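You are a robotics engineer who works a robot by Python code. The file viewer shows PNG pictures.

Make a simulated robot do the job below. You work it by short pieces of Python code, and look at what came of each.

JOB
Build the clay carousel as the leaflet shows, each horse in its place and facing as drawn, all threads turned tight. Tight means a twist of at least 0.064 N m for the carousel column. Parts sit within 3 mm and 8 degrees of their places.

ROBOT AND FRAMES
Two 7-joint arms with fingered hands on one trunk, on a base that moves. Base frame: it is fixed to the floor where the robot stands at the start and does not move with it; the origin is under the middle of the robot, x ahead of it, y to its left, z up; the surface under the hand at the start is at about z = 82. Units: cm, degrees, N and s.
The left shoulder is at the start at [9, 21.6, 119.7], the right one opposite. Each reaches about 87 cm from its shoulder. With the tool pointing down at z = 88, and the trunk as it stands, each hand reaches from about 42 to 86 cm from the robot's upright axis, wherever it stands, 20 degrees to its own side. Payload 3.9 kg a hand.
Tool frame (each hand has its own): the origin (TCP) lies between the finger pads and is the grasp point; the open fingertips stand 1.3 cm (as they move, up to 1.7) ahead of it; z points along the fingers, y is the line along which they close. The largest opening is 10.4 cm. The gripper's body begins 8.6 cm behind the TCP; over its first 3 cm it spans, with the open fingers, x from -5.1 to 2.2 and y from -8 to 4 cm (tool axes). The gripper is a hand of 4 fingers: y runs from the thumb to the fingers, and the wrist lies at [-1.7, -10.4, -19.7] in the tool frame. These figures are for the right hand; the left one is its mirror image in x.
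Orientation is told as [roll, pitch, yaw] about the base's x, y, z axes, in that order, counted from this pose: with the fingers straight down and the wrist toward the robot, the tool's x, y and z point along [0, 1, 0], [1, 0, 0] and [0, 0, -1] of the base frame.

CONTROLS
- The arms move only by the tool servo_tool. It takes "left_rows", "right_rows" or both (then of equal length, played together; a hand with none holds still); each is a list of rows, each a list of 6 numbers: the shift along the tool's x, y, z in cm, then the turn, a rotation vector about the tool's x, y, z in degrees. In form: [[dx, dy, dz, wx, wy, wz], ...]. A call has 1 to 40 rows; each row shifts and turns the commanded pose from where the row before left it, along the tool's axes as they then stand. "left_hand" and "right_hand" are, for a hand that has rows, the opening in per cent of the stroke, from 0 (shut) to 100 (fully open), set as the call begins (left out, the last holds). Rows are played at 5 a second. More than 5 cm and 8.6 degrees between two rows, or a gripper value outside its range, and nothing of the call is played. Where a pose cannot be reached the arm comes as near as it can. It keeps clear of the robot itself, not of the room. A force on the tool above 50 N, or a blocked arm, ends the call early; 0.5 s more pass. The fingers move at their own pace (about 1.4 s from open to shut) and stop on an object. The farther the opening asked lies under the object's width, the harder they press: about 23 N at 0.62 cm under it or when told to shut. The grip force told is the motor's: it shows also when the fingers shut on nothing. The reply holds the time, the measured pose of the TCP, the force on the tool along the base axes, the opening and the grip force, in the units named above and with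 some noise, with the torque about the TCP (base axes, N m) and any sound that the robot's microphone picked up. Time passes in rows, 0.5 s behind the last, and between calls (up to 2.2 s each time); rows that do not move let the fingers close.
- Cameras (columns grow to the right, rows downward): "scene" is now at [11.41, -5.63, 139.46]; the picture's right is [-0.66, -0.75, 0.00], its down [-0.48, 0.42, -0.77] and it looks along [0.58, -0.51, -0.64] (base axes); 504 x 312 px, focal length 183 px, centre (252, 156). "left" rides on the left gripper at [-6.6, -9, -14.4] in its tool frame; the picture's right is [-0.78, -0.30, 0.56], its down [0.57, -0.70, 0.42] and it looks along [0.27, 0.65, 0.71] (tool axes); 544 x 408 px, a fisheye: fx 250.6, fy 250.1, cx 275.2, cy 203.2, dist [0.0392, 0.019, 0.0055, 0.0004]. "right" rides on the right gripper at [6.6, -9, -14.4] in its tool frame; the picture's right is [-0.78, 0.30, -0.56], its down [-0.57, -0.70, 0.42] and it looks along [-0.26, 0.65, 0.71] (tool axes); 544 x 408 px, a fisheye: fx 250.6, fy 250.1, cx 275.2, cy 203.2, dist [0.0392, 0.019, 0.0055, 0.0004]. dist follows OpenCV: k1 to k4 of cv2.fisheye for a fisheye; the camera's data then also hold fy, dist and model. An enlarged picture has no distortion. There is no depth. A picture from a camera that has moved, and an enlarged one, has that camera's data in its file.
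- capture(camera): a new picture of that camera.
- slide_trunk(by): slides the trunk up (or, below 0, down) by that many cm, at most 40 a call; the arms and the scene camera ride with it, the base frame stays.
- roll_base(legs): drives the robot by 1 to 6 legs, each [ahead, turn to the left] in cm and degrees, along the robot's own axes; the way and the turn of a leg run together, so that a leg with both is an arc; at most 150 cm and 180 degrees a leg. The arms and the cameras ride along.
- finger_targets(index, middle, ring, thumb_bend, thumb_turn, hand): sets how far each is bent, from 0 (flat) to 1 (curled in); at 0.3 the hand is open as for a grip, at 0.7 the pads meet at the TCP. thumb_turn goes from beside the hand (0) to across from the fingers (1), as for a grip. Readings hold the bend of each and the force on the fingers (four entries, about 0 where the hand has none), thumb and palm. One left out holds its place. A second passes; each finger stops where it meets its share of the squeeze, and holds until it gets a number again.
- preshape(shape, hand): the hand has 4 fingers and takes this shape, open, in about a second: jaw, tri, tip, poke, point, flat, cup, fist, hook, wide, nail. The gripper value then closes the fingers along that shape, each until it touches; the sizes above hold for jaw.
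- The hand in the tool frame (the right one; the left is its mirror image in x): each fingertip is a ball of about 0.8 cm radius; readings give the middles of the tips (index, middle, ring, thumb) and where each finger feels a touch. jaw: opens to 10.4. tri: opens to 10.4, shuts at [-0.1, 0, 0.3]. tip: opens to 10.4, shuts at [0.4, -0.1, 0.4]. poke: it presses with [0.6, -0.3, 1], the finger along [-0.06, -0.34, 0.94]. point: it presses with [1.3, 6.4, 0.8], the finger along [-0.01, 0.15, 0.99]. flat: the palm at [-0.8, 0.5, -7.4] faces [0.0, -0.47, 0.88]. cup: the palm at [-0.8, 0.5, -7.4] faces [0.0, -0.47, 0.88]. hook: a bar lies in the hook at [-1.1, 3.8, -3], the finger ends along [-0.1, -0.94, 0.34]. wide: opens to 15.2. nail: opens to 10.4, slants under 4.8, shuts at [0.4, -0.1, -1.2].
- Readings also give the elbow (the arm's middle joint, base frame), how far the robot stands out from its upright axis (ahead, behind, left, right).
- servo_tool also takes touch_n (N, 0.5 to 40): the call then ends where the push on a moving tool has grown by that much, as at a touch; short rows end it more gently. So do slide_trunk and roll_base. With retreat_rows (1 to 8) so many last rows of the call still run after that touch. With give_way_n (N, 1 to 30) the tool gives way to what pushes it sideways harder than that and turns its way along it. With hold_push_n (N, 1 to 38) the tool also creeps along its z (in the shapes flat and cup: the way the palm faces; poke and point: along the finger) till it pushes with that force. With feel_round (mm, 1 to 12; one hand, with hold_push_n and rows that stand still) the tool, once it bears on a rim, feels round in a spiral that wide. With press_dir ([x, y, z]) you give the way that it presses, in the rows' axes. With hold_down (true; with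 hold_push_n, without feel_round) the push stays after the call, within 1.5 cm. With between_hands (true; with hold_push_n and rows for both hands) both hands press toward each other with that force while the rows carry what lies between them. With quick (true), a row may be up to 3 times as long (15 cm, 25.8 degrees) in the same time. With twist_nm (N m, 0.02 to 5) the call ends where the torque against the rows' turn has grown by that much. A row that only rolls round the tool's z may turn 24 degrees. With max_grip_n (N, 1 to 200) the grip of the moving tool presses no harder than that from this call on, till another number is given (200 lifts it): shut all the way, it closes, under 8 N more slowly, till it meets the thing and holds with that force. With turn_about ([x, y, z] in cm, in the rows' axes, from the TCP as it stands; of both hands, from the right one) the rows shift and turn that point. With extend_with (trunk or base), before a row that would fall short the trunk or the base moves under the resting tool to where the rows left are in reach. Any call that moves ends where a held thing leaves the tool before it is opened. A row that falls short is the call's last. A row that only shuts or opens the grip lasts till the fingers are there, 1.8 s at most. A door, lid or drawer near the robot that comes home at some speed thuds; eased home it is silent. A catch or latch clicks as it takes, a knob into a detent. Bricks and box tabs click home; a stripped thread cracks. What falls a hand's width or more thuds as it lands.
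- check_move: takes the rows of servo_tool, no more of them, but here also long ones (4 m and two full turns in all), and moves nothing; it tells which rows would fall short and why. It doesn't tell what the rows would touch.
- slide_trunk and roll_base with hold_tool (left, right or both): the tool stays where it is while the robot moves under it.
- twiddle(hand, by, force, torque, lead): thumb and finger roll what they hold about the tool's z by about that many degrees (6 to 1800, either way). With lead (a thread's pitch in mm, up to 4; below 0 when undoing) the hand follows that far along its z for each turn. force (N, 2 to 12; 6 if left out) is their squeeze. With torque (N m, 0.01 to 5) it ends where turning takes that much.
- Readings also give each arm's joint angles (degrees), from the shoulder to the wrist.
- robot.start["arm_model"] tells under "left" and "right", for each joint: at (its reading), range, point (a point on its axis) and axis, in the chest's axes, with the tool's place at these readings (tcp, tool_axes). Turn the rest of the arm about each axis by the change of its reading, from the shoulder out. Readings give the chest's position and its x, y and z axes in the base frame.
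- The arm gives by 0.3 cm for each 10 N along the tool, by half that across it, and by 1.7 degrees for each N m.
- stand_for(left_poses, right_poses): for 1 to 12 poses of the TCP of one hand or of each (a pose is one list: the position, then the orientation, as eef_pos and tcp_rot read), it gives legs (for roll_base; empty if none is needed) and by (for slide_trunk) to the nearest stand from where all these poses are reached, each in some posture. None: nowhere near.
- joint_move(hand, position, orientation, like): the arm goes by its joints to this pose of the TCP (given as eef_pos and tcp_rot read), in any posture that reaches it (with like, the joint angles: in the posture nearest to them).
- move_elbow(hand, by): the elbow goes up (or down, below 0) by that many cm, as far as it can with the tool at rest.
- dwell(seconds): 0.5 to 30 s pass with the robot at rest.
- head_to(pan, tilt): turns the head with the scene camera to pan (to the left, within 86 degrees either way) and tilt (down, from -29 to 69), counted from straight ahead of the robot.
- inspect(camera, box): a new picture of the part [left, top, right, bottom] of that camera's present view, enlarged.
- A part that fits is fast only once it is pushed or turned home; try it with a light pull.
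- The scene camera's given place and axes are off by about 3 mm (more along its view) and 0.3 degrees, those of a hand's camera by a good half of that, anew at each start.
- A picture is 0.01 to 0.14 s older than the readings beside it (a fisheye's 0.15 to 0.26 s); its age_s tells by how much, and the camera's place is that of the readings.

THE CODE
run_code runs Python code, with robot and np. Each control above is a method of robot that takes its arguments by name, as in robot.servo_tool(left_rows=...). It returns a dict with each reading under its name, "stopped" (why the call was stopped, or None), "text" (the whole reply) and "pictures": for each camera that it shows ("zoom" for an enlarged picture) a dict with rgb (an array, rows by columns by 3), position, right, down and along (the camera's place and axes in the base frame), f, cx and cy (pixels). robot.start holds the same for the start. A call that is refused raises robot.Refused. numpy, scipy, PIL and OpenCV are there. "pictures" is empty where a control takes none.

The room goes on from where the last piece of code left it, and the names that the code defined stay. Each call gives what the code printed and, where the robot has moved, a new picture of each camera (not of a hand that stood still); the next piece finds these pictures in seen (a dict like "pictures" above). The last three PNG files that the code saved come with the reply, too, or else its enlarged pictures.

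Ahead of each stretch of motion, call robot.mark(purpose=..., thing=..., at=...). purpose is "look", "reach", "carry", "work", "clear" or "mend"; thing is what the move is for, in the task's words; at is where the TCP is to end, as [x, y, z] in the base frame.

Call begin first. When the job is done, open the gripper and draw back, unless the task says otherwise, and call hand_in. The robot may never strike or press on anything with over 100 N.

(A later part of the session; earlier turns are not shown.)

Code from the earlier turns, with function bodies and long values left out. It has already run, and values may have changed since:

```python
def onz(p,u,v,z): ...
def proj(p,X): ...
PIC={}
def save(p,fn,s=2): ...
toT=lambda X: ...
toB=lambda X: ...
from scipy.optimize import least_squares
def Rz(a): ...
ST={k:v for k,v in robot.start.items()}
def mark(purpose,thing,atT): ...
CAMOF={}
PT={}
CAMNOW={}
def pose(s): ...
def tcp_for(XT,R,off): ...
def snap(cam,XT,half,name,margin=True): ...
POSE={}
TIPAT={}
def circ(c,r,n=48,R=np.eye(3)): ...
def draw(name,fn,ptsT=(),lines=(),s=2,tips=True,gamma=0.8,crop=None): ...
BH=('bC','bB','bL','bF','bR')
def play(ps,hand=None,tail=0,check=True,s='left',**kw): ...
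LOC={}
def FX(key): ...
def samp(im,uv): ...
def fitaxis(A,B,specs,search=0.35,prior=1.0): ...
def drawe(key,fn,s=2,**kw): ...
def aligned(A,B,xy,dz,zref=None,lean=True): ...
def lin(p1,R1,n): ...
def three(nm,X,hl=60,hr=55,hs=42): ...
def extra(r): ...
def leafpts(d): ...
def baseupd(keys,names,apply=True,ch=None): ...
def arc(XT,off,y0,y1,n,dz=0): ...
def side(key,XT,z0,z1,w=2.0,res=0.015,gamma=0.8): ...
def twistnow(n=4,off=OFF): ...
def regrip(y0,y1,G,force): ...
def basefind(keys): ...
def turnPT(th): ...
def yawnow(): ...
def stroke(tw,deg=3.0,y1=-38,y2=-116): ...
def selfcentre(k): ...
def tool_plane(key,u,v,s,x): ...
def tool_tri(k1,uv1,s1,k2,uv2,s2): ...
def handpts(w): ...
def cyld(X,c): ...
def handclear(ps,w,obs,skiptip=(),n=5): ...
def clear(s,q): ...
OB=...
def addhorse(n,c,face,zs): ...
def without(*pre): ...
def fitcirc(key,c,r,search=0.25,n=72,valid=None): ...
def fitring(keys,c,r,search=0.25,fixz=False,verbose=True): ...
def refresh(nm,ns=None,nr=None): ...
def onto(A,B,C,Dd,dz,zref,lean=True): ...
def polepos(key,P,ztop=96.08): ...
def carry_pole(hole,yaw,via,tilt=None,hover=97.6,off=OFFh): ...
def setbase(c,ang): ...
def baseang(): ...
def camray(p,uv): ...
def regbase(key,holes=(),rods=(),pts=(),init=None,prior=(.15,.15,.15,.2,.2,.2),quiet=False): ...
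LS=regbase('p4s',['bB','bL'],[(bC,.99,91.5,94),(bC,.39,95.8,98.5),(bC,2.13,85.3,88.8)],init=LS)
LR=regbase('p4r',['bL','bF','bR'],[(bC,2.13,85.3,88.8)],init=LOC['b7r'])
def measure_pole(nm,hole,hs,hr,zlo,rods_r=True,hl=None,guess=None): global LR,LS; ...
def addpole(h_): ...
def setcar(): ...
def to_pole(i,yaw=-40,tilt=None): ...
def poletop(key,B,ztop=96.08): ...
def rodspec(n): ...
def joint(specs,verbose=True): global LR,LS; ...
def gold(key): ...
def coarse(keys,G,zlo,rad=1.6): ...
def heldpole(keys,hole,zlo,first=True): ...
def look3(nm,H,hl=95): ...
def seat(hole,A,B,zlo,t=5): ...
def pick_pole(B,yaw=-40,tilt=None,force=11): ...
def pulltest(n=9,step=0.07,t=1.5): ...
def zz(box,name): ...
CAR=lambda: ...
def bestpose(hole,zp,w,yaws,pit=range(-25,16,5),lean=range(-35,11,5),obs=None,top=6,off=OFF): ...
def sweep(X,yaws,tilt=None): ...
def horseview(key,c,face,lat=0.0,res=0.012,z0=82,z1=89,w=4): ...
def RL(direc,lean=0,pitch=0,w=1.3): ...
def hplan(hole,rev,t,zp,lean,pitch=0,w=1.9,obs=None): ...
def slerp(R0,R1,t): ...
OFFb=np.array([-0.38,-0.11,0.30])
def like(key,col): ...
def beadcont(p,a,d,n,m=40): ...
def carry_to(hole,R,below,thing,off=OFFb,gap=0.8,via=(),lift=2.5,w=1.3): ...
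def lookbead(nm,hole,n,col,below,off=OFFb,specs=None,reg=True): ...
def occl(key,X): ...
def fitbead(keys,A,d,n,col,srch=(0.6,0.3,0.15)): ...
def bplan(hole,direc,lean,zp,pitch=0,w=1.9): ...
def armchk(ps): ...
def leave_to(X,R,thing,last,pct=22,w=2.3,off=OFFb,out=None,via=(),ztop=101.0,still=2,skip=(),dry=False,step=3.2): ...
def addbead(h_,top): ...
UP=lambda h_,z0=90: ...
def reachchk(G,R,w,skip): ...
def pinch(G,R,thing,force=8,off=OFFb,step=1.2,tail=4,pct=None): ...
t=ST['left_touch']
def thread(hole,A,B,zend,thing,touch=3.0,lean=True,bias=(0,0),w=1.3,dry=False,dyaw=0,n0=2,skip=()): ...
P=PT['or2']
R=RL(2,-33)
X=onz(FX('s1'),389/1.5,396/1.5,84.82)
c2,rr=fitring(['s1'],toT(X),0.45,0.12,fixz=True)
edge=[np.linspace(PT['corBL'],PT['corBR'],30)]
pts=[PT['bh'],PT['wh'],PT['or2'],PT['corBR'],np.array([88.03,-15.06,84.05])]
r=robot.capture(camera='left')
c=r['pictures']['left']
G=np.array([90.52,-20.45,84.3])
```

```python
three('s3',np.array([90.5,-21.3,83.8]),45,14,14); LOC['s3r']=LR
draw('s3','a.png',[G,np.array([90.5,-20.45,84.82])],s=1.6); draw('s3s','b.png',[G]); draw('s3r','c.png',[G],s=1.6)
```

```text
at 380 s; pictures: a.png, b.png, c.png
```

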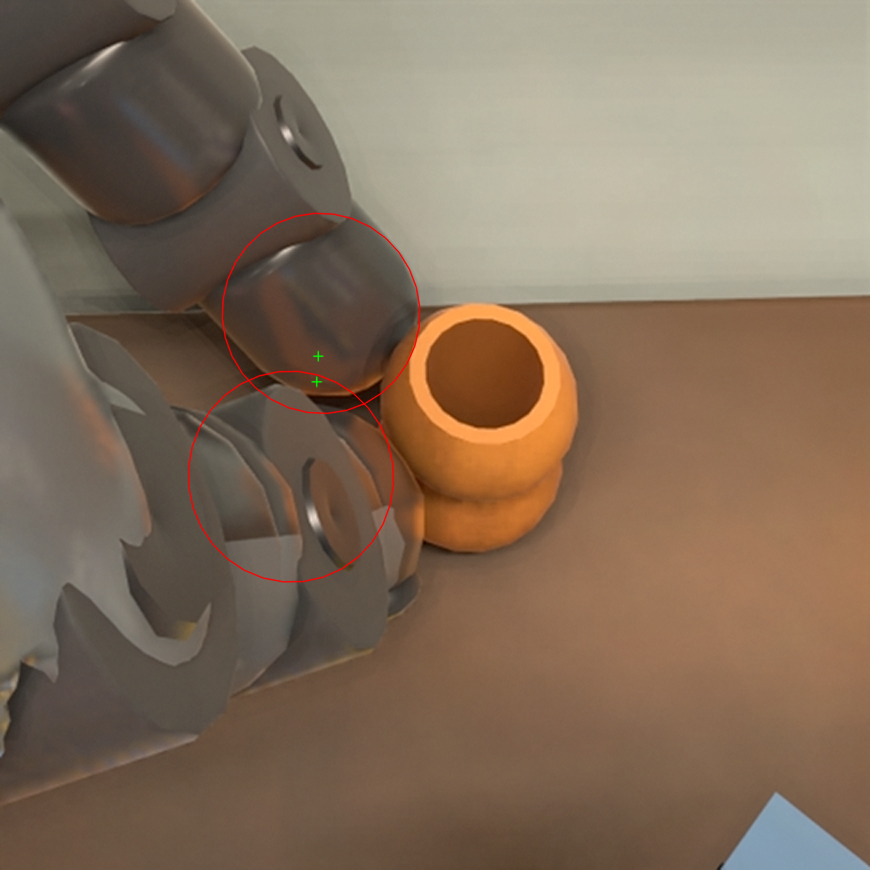

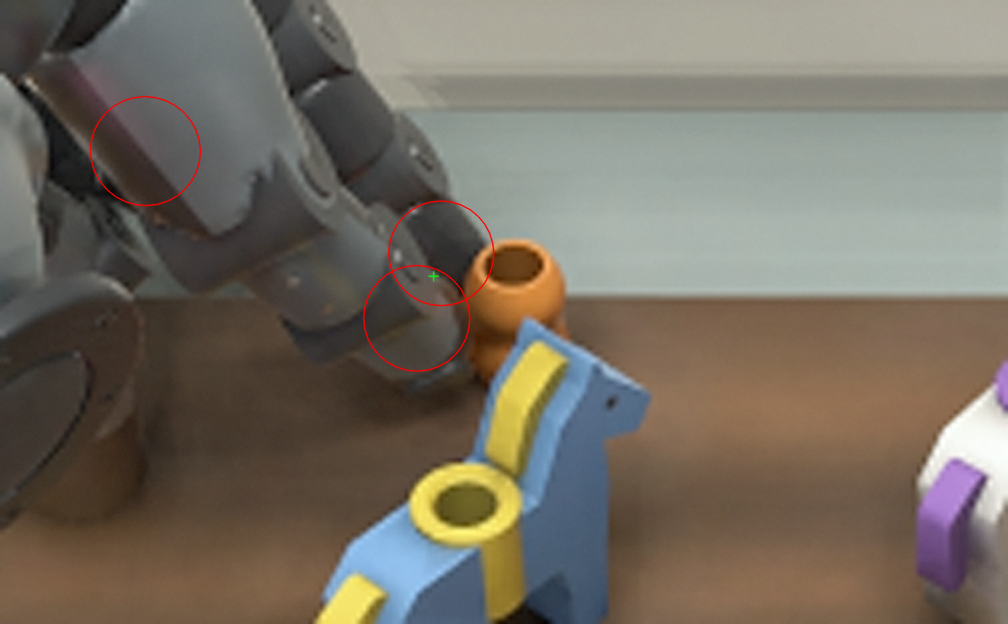

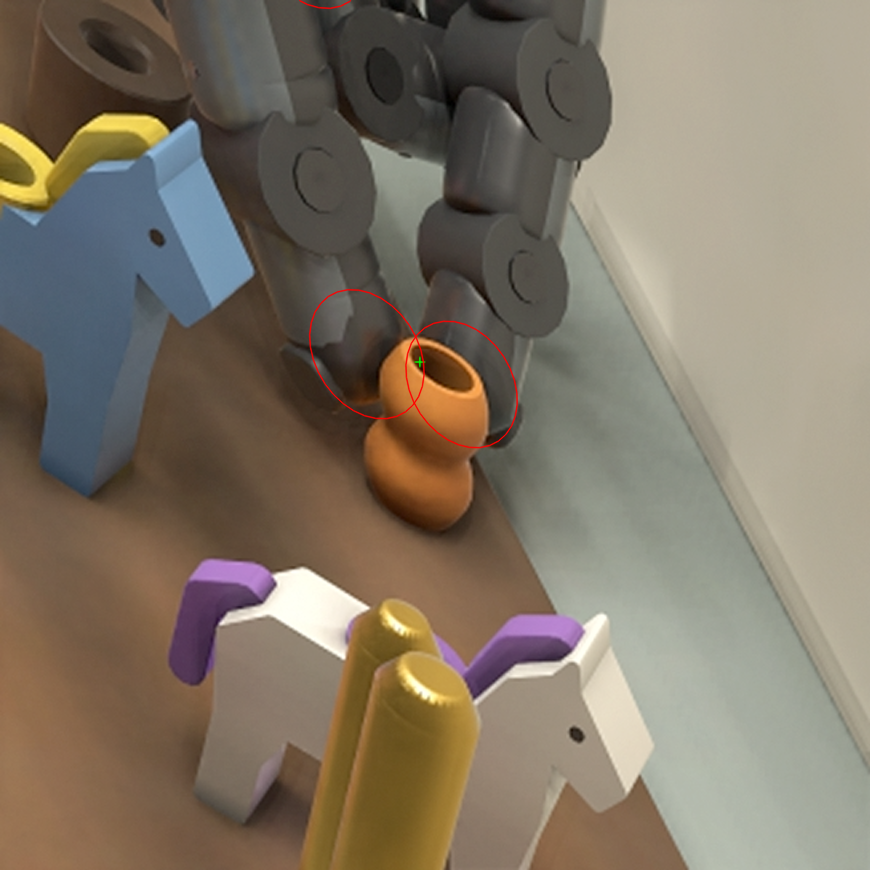

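```python
X=toT(onz(FX('s3'),485/1.6,373/1.6,84.82)); c2,rr=fitring(['s3'],X,0.45,0.12,fixz=True)
o,Rn=pose('left'); G=np.r_[c2[:2],84.3]; print('bead in tool',Rn.T@(toB(G)-o))
mark('mend','orange spacer',toT(tcp_for(G,R,OFFb)))
p1=tcp_for(G+[0,0.1,0.05],R,OFFb)
ps=[(o+[0,0,0.05],Rn)]*3+[(o+(p1-o)*t,R) for t in (0.3,0.65,0.9,1)]
r=play(ps,hand=25,tail=2)
def inhand(key,X,r_,off=OFFb,dz=0.52):
    c2,rr=fitring([key],X,r_,0.15,fixz=True); o,Rn=pose('left'); e=toT(o+Rn@off)-(c2-[0,0,dz]); print('pinch - target',e); return c2,e
snap('left',G,45,'s3'); c3,e=inhand('s3',c2,0.45); draw('s3','a.png',[G,c3],[circ(c3,.45)],s=1.6); print(ST['left_fingertips'])
```

```text
ring ['s3'] [ 90.34 -21.71  84.82] r 0.45 inliers 72/72
bead in tool [-1.42 -0.76  0.98]
left t=382.4 T [ 90.37 -21.24  84.51] rpyT [-32.4    6.36  16.47] w 2.38 gf 0.1 F [-0.7, 0.6, 0.6] M [0.01, 0.0, -0.01] stop: None
ring ['s3'] [ 90.32 -21.84  84.82] r 0.45 inliers 72/72
pinch - target [0.08 0.11 0.18]
[[-0.87, 1.95, 0.47], [1.17, -0.24, -4.62], [2.93, -0.72, -5.35], [-0.01, -2.14, 0.34]]
at 382 s; pictures: scene, left, a.png
```

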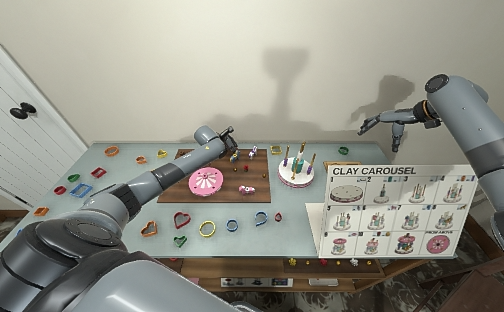

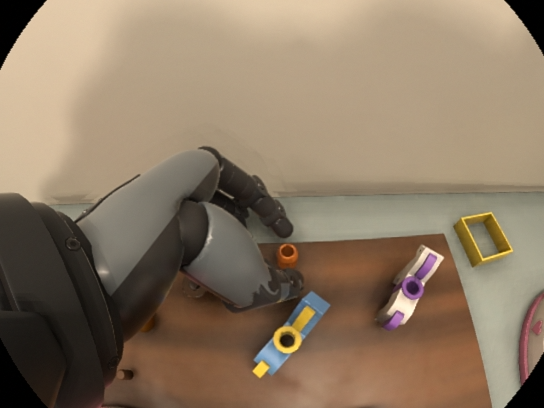

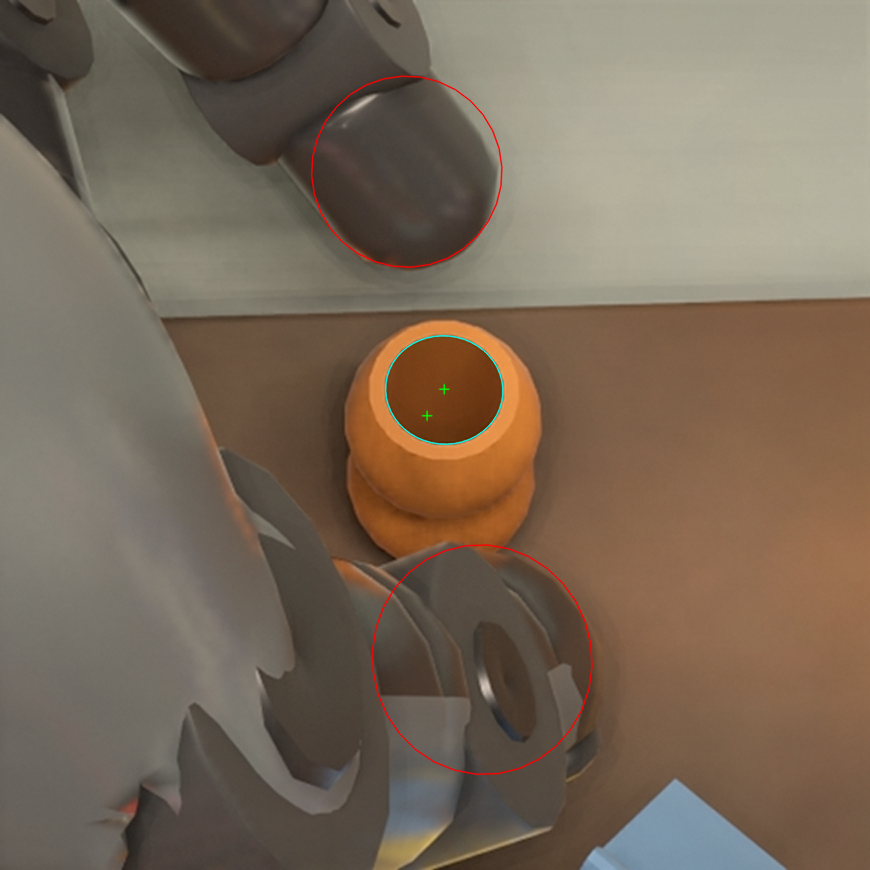

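```python
o,Rn=pose('left'); p1=o+toB([-0.05,-0.08,-0.27]); mark('reach','orange spacer',toT(p1))
r=play(lin(p1,Rn,1),hand=0,tail=5,max_grip_n=6); print(ST['left_fingertips'],ST['left_finger forces'],ST['left_touch'])
snap('left',G,45,'s3'); draw('s3','a.png',[G,c3],[circ(c3,.45)],s=1.6); snap('right',G,14,'s3r'); draw('s3r','b.png',s=1.4,tips=False)
```

```text
left t=384.1 T [ 90.25 -21.31  84.24] rpyT [-32.48   6.39  16.41] w 1.39 gf 6.2 F [-0.4, -0.5, 0.4] M [0.02, -0.01, 0.0] stop: None
[[-0.86, 1.17, 0.36], [1.12, -0.23, -5.35], [3.07, -0.66, -6.04], [0.13, -1.49, 0.21]] [4.3, 0.1, 0.0, 0.0, 4.5, 0.0] [[-0.53, 0.59, 0.31], None, None, [-0.09, -0.85, 0.19]]
at 384 s; pictures: scene, left, a.png, b.png
```

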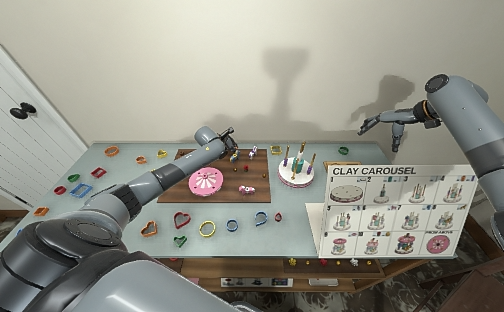

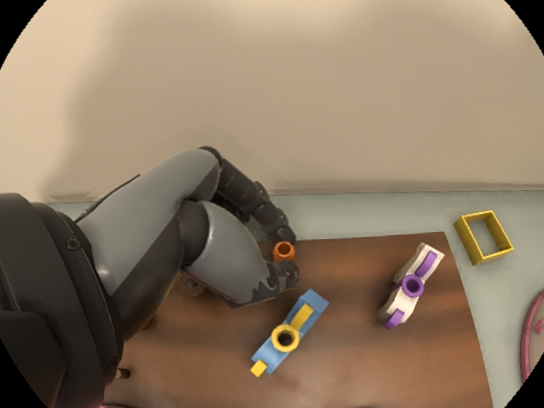

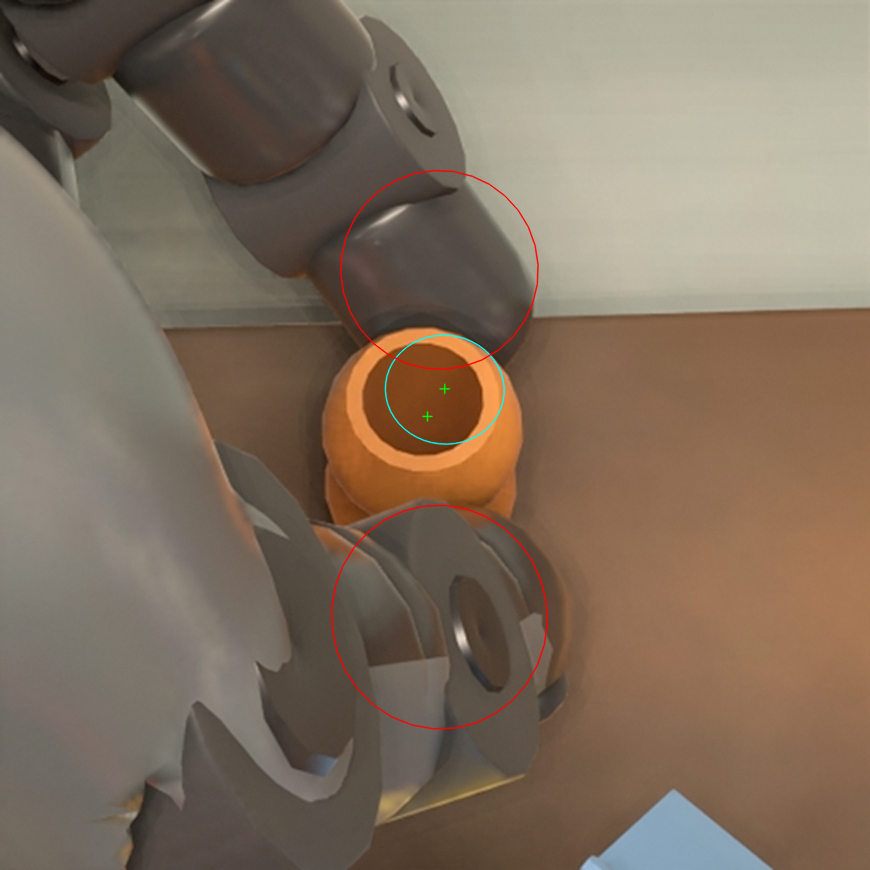

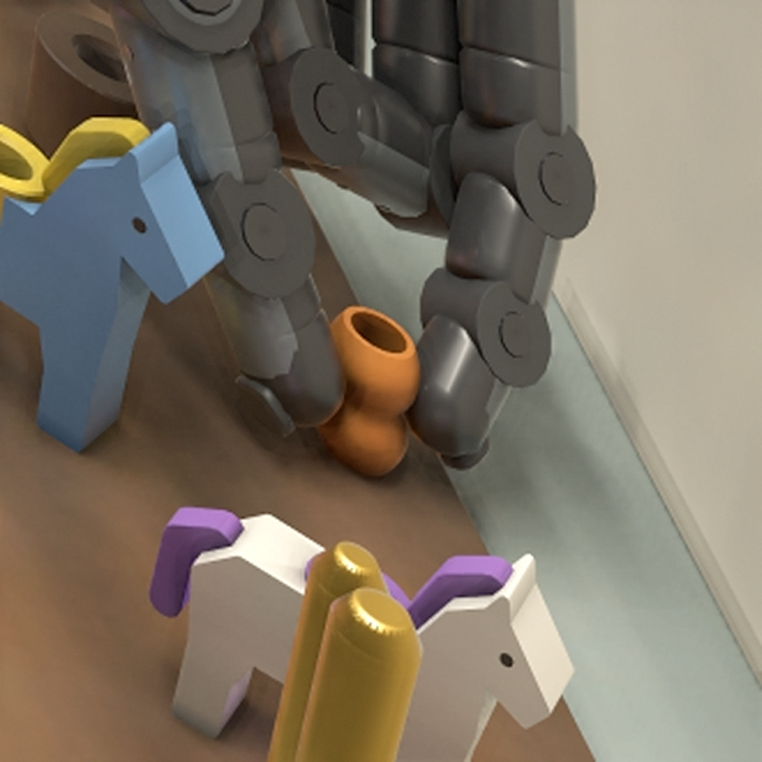

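```python
OB.pop('or2')
r=carry_to('bL',R,1.6,'orange spacer',via=[(78,-33,99)],gap=0.7); assert not r['stopped']
A,B=lookbead('t4','bL',2,'or',1.6,specs={'s':[UP('bF'),'pin'],'r':[UP('bF'),UP('bR',88),'bL','pin'],'':[UP('bF'),'bL','pin']})
```

```text
19 load [(0.6, 'PbL'), (2.3, 'bh4'), (2.7, 'bh5'), (3.1, 'bh3')] hand {'bh4': (0.86, 'thum'), 'bh5': (1.14, 'thumT'), 'bh3': (1.2, 'thum')}
ikerr 0.01 {'fore': 3.9, 'wr': 5.4, 'hand': 8.2, 'cam': 7.4, 'fing': 10.1, 'parts': 7.3, 'wall': 15.7, 'elbowdeg': 81.6} q [ 33.  34. -43. 113.  13. -85. 110.]
left t=388.4 T [ 72.29 -45.65  98.6 ] rpyT [-32.46   6.33  16.46] w 1.2 gf 5.9 F [0.4, -0.4, 0.2] M [0.02, 0.01, 0.01] stop: None
[4.7, 0.0, 0.0, 0.0, 4.8, 0.0]
  t4s [ 0.   -0.01  0.03  0.   -0.01 -0.  ] px [] rods 10 mad 0.008
  t4r [-0.55 -0.11 -0.17 -0.03  0.77  0.01] px [] rods 31 mad 0.004
  t4 [ 0.05  0.13 -0.09 -0.07 -0.23  0.16] px [] rods 23 mad 0.012
base [ 76.75 -48.41] angle 65.25
bead foot [ 72.2  -45.96  97.19] lean [-5.17 -1.23] n [26  0 22] mad [0.008, 0.013] dr [-0.03 -0.    0.02] dz [-0.    0.    0.05]
foot - pole top [0.17 0.27 0.79]
at 388 s; pictures: scene, left, a.png
```

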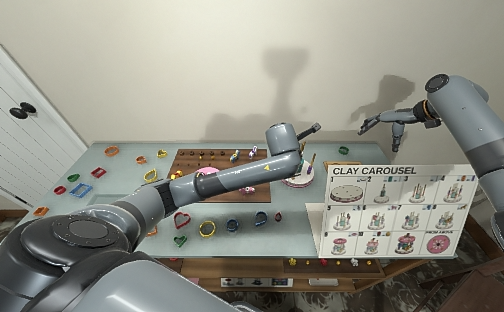

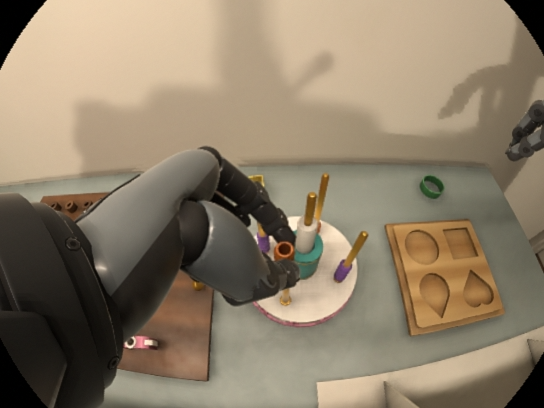

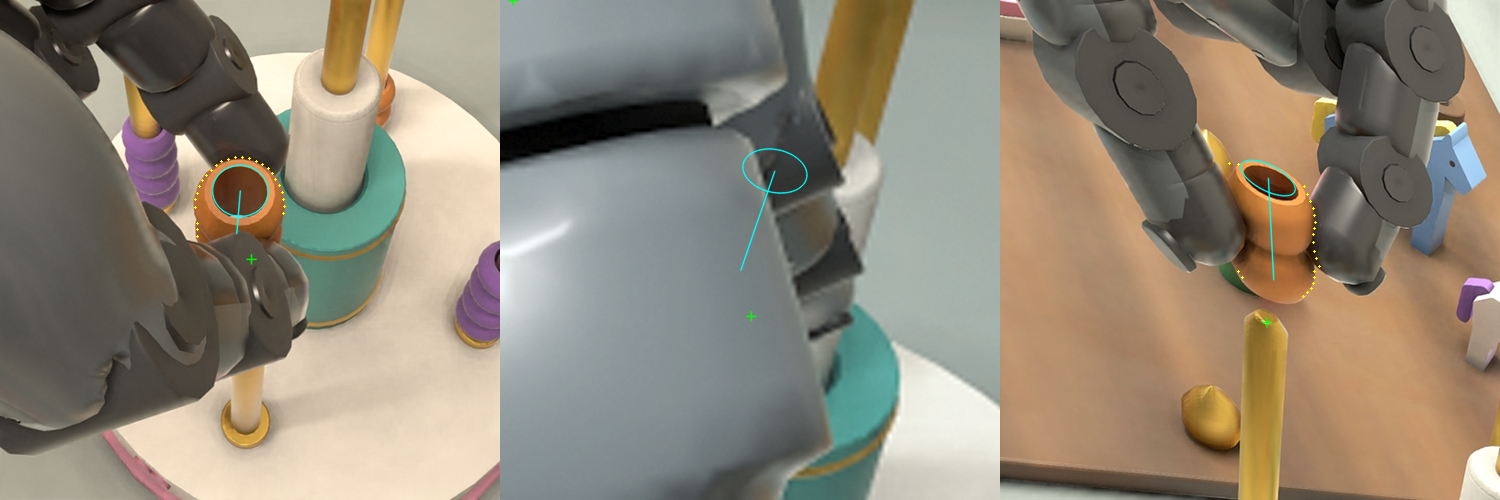

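```python
H=PT['bL']
save(np.hstack([side('t4zr',H,94,100.5,w=2),side('t4z',H,86,100.5,w=2,res=0.015*14.5/6.5)[:433]]),'b.png',2)
for k in ('t4z','t4zr'):
    c=toT(FX(k)['position']); d=H-c; print(k,c,np.degrees(np.arctan2(d[1],d[0])))
ps=thread('bL',A,A+(B-A)*[0.6,0.6,1],85.3,'',dry=True)
draw('t4','c.png',[],[[PT[n],PT[n]+[0,0,12.07]] for n in BH],s=2)
```

```text
Traceback (most recent call last):
  File "code129", line 2, in <module>
    save(np.hstack([side('t4zr',H,94,100.5,w=2),side('t4z',H,86,100.5,w=2,res=0.015*14.5/6.5)[:433]]),'b.png',2)
         ~~~~~~~~~^^^^^^^^^^^^^^^^^^^^^^^^^^^^^^^^^^^^^^^^^^^^^^^^^^^^^^^^^^^^^^^^^^^^^^^^^^^^^^^^^^^
ValueError: all the input array dimensions except for the concatenation axis must match exactly, but along dimension 0, the array at index 0 has size 434 and the array at index 1 has size 433
at 388 s; pictures: none, as the robot has not moved
```

```python
save(side('t4zr',H,94,100.5,w=2),'b.png',2)
for k in ('t4z','t4zr'):
    c=toT(FX(k)['position']); d=H-c; print(k,c,np.degrees(np.arctan2(d[1],d[0])))
ps=thread('bL',A,A+(B-A)*[0.6,0.6,1],85.3,'',dry=True)
draw('t4','c.png',[],[[PT[n],PT[n]+[0,0,12.07]] for n in BH],s=2)
```

```text
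t4z [ 64.63 -45.66 115.05] -4.400026100832437
t4zr [ 63.1  -73.54 117.61] 71.90849454204157
28 {'drum': (0.51, 'inde'), 'PbL': (0.76, 'thum'), 'base': (1.44, 'indeT'), 'shaft': (1.64, 'inde')}
ikerr 0.01 {'fore': 3.7, 'wr': 5.2, 'hand': 8.3, 'cam': 6.8, 'fing': 10.8, 'parts': 9.3, 'wall': 32.9, 'elbowdeg': 99.0} q [ 26.  32. -49. 101.   7. -69. 113.]
at 388 s; pictures: b.png, c.png
```

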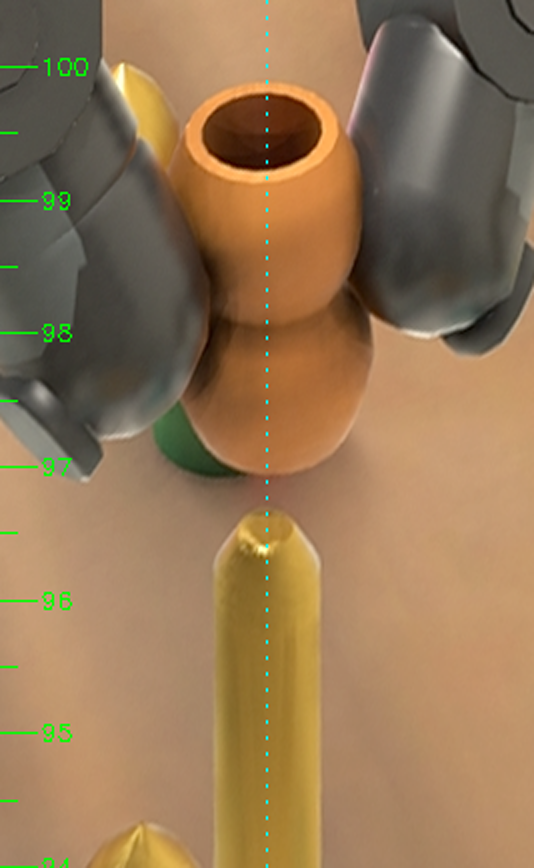

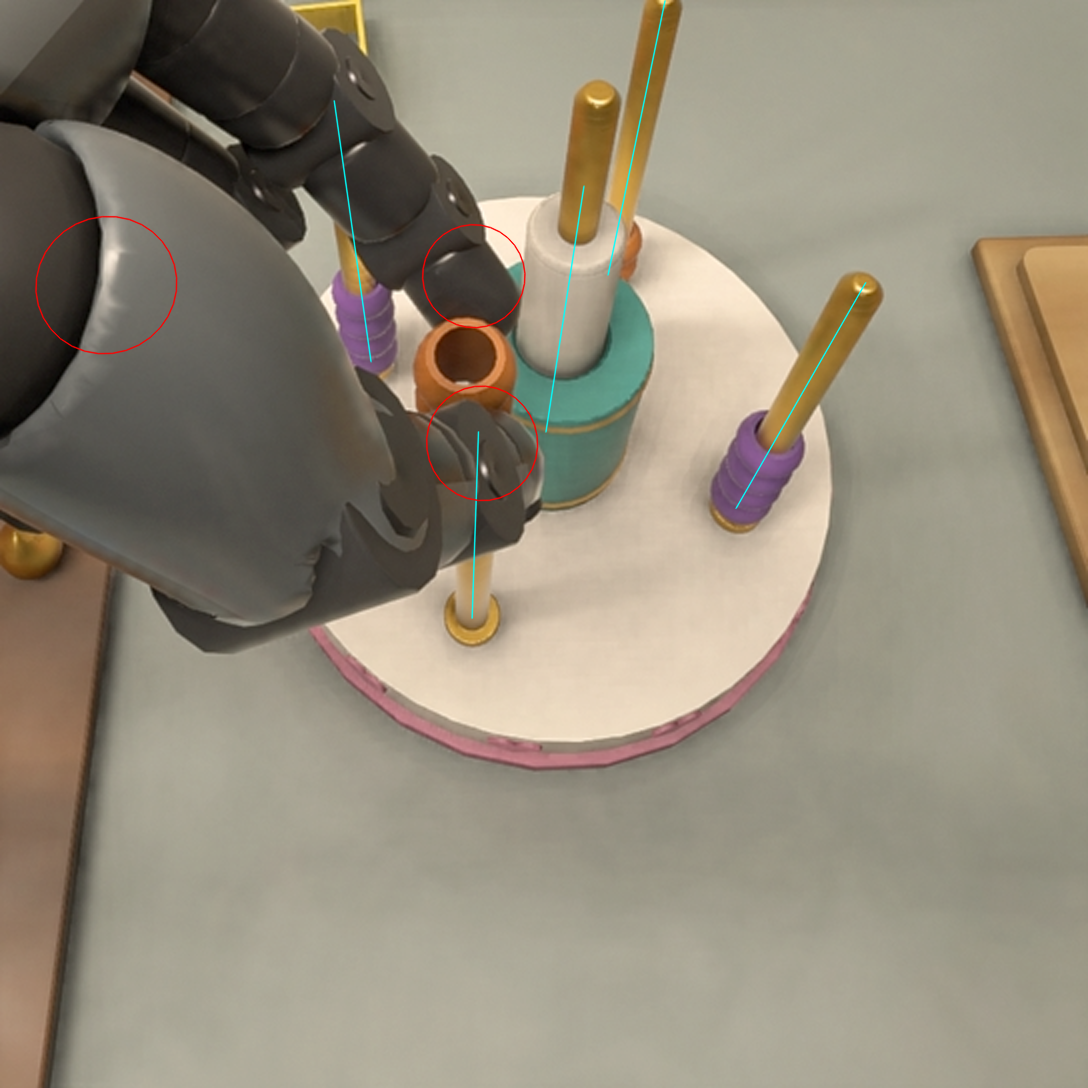

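```python
r=thread('bL',A,A+(B-A)*[0.6,0.6,1],85.4,'orange spacer',n0=3)
three('u1',H+[0,0,5],110,55,36); LOC['u1s']=LS; LOC['u1r']=LR
draw('u1r','b.png',[H],tips=False,s=1.6); draw('u1','c.png',[H],tips=False,s=1.6)
```

```text
29 {'drum': (0.51, 'inde'), 'PbL': (0.76, 'thum'), 'base': (1.54, 'indeT'), 'shaft': (1.64, 'inde')}
ikerr 0.00 {'fore': 3.7, 'wr': 5.2, 'hand': 8.3, 'cam': 6.8, 'fing': 10.8, 'parts': 9.3, 'wall': 32.9, 'elbowdeg': 99.0} q [ 27.  32. -49. 101.   7. -70. 113.]
left t=394.7 T [ 71.99 -46.16  86.94] rpyT [-32.46   9.73  16.59] w 1.19 gf 5.8 F [0.7, 0.6, -0.3] M [0.0, -0.01, 0.02] stop: None
foot now at z 85.53 [5.1, 0.0, 0.0, 0.0, 4.4, 0.0]
at 395 s; pictures: scene, left, b.png, c.png
```

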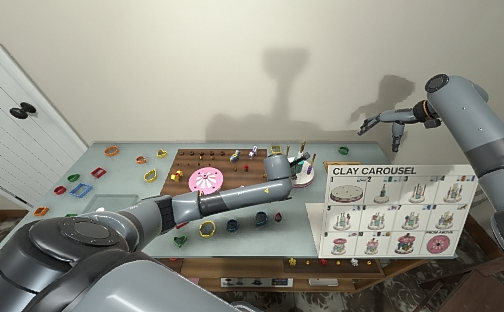

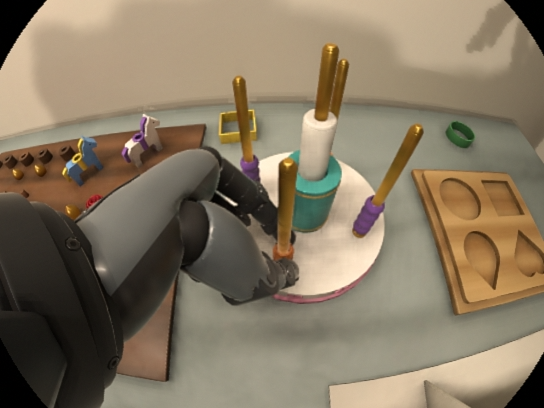

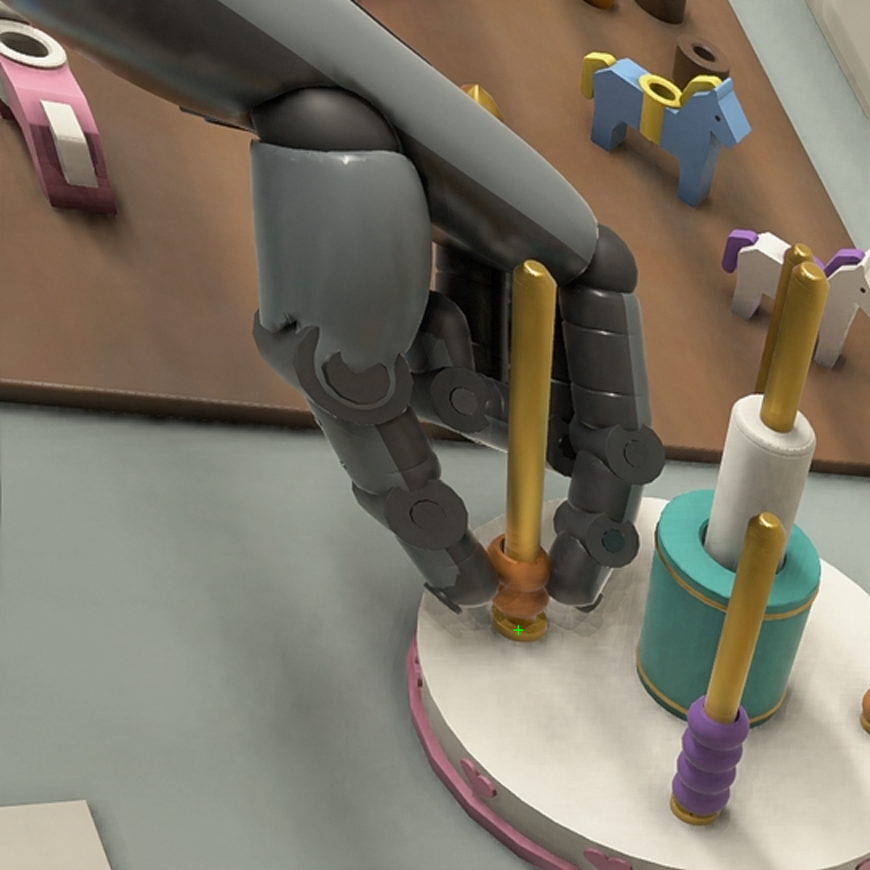

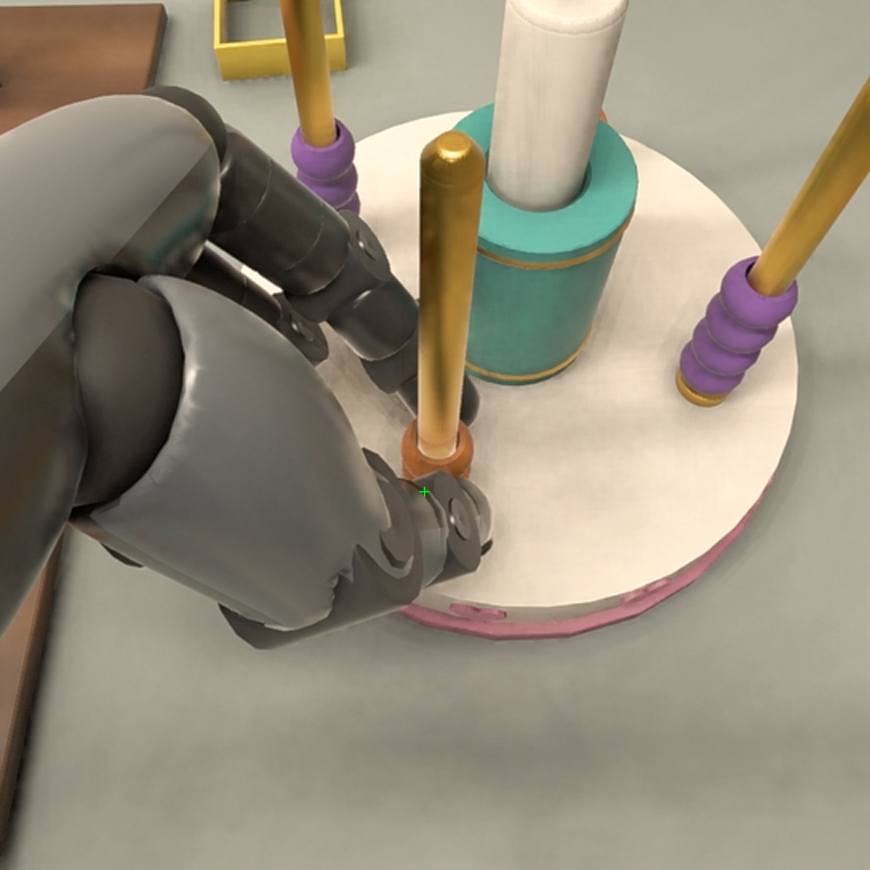

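```python
V0=dict(ffb=(1.9,0),frb=(1.2,0),fkn=(1.15,1.1),bfr=(1.0,1.6),bre=(-1.15,1.6),rkn=(-1.4,1.15),rfb=(-1.45,0),rrb=(-2.15,0),rth=(-2.15,1.8),rump=(-2.2,2.6),rtop=(-1.65,3.15),with_=(0.75,3.15),neck=(1.25,4.2),poll=(1.85,4.6),ear=(2.0,5.0),brow=(2.15,4.7),nose=(3.05,3.7),chin=(2.8,3.3),thr=(2.1,3.45),chest=(2.1,2.4),fsh=(1.95,1.2))
cl=[('ph_s',+1,dict(ffb=(371,522),frb=(425,520),fkn=(430,470),bfr=(436,447),bre=(617,431),rkn=(634,453),rfb=(641,499),rrb=(696,496),rump=(703,373),rtop=(659,352),with_=(464,369),neck=(415,325),poll=(360,302),ear=(346,290),brow=(336,301),nose=(265,361),chin=(287,385),thr=(346,371),chest=(348,404),fsh=(364,456))),
 ('ph_s',-1,dict(ear=(340,191),nose=(257,264),rtop=(643,256))),
 ('bh_r',-1,dict(rrb=(370,713),rfb=(418,746),rkn=(424,693),bre=(456,656),bfr=(621,765),frb=(618,876),ffb=(668,909),thr=(714,690),with_=(614,638),rtop=(428,513),rump=(376,524),neck=(668,587),chin=(765,740))),
 ('bh_r',+1,dict(rfb=(467,704),ffb=(709,875),rtop=(472,479))),
 ('hw',+1,dict(nose=(492,472),ear=(472,503),rump=(314,730))),('hw',-1,dict(nose=(555,524),ear=(540,562),rump=(376,796)))]
ringc={'ph_s':(520,311),'bh_r':(569,572),'hw':(424,648)}
names=list(V0); ks=['ph_s','bh_r','hw']; P0={'ph_s':[65.84,-27.55,82.5,95],'bh_r':[84.1,-21.45,82.55,-40],'hw':[83.8,-21.3,82.55,-40]}
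def hX(ps,L): return np.array(ps[:3])+np.atleast_2d(L)@Rz(ps[3]).T
def f(x):
    V=x[:2*len(names)].reshape(-1,2); h,zs=x[-2:]; PS=x[2*len(names):-2].reshape(3,4); r=[]
    for k,sd,d in cl:
        L=np.array([[V[names.index(n)][0],sd*h,V[names.index(n)][1]] for n in d]); r.append((np.atleast_2d(proj(FX(k),toB(hX(PS[ks.index(k)],L))))*2-np.array(list(d.values()))).ravel()/2)
    for k,uv in ringc.items(): r.append((np.atleast_2d(proj(FX(k),toB(hX(PS[ks.index(k)],[0,0,zs]))))*2-uv).ravel()/1.5)
    r+=[(V-np.array(list(V0.values()))).ravel()/0.4,V[[names.index(n) for n in('ffb','frb','rfb','rrb')],1]/0.005,(PS[:,2]-82.53)/0.1,[(V[names.index('rtop'),1]-V[names.index('with_'),1])/0.03,(V[names.index('bfr'),1]-V[names.index('bre'),1])/0.01]]
    return np.concatenate(r)
s=least_squares(f,np.r_[np.array(list(V0.values())).ravel(),np.concatenate([P0[k] for k in ks]),0.65,3.3],loss='soft_l1')
HV=dict(zip(names,s.x[:2*len(names)].reshape(-1,2).round(2))); print(HV); print(s.x[2*len(names):-2].reshape(3,4),s.x[-2:],np.abs(s.fun).max(),np.median(np.abs(s.fun)))
HPS=s.x[2*len(names):-2].reshape(3,4); hh,zs=s.x[-2:]
def hlines(ps): 
    Vv=np.array(list(HV.values())); Vv=np.r_[Vv,Vv[:1]]
    return [hX(ps,np.c_[Vv[:,0],np.full(len(Vv),sd*hh),Vv[:,1]]) for sd in(1,-1)]+[hX(ps,circ(np.array([0,0,zs]),r_)) for r_ in(.45,.75)]
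for k,fn,ps in zip(ks,'abc',HPS): draw(k,fn+'.png',lines=hlines(ps),tips=False,s=2 if k!='hw' else 3,crop=None if k!='hw' else (400,600,1000,1300))
```

```text
{'ffb': array([ 1.98, -0.  ]), 'frb': array([ 1.29, -0.  ]), 'fkn': array([1.21, 1.07]), 'bfr': array([1.12, 1.55]), 'bre': array([-1.07,  1.55]), 'rkn': array([-1.32,  0.85]), 'rfb': array([-1.39,  0.  ]), 'rrb': array([-2.06, -0.  ]), 'rth': array([-2.15,  1.8 ]), 'rump': array([-2.14,  2.59]), 'rtop': array([-1.57,  3.15]), 'with_': array([0.79, 3.15]), 'neck': array([1.33, 4.23]), 'poll': array([1.94, 4.75]), 'ear': array([2.08, 5.04]), 'brow': array([2.22, 4.81]), 'nose': array([3.1 , 3.72]), 'chin': array([2.85, 3.18]), 'thr': array([2.14, 3.38]), 'chest': array([2.16, 2.66]), 'fsh': array([2.  , 1.51])}
[[ 65.93 -27.56  82.56  96.53]
 [ 84.37 -21.01  82.54 -41.26]
 [ 83.88 -21.35  82.15 -41.92]] [0.69 3.25] 3.80723435045752 0.2319458895731259
at 395 s; pictures: a.png, b.png, c.png
```

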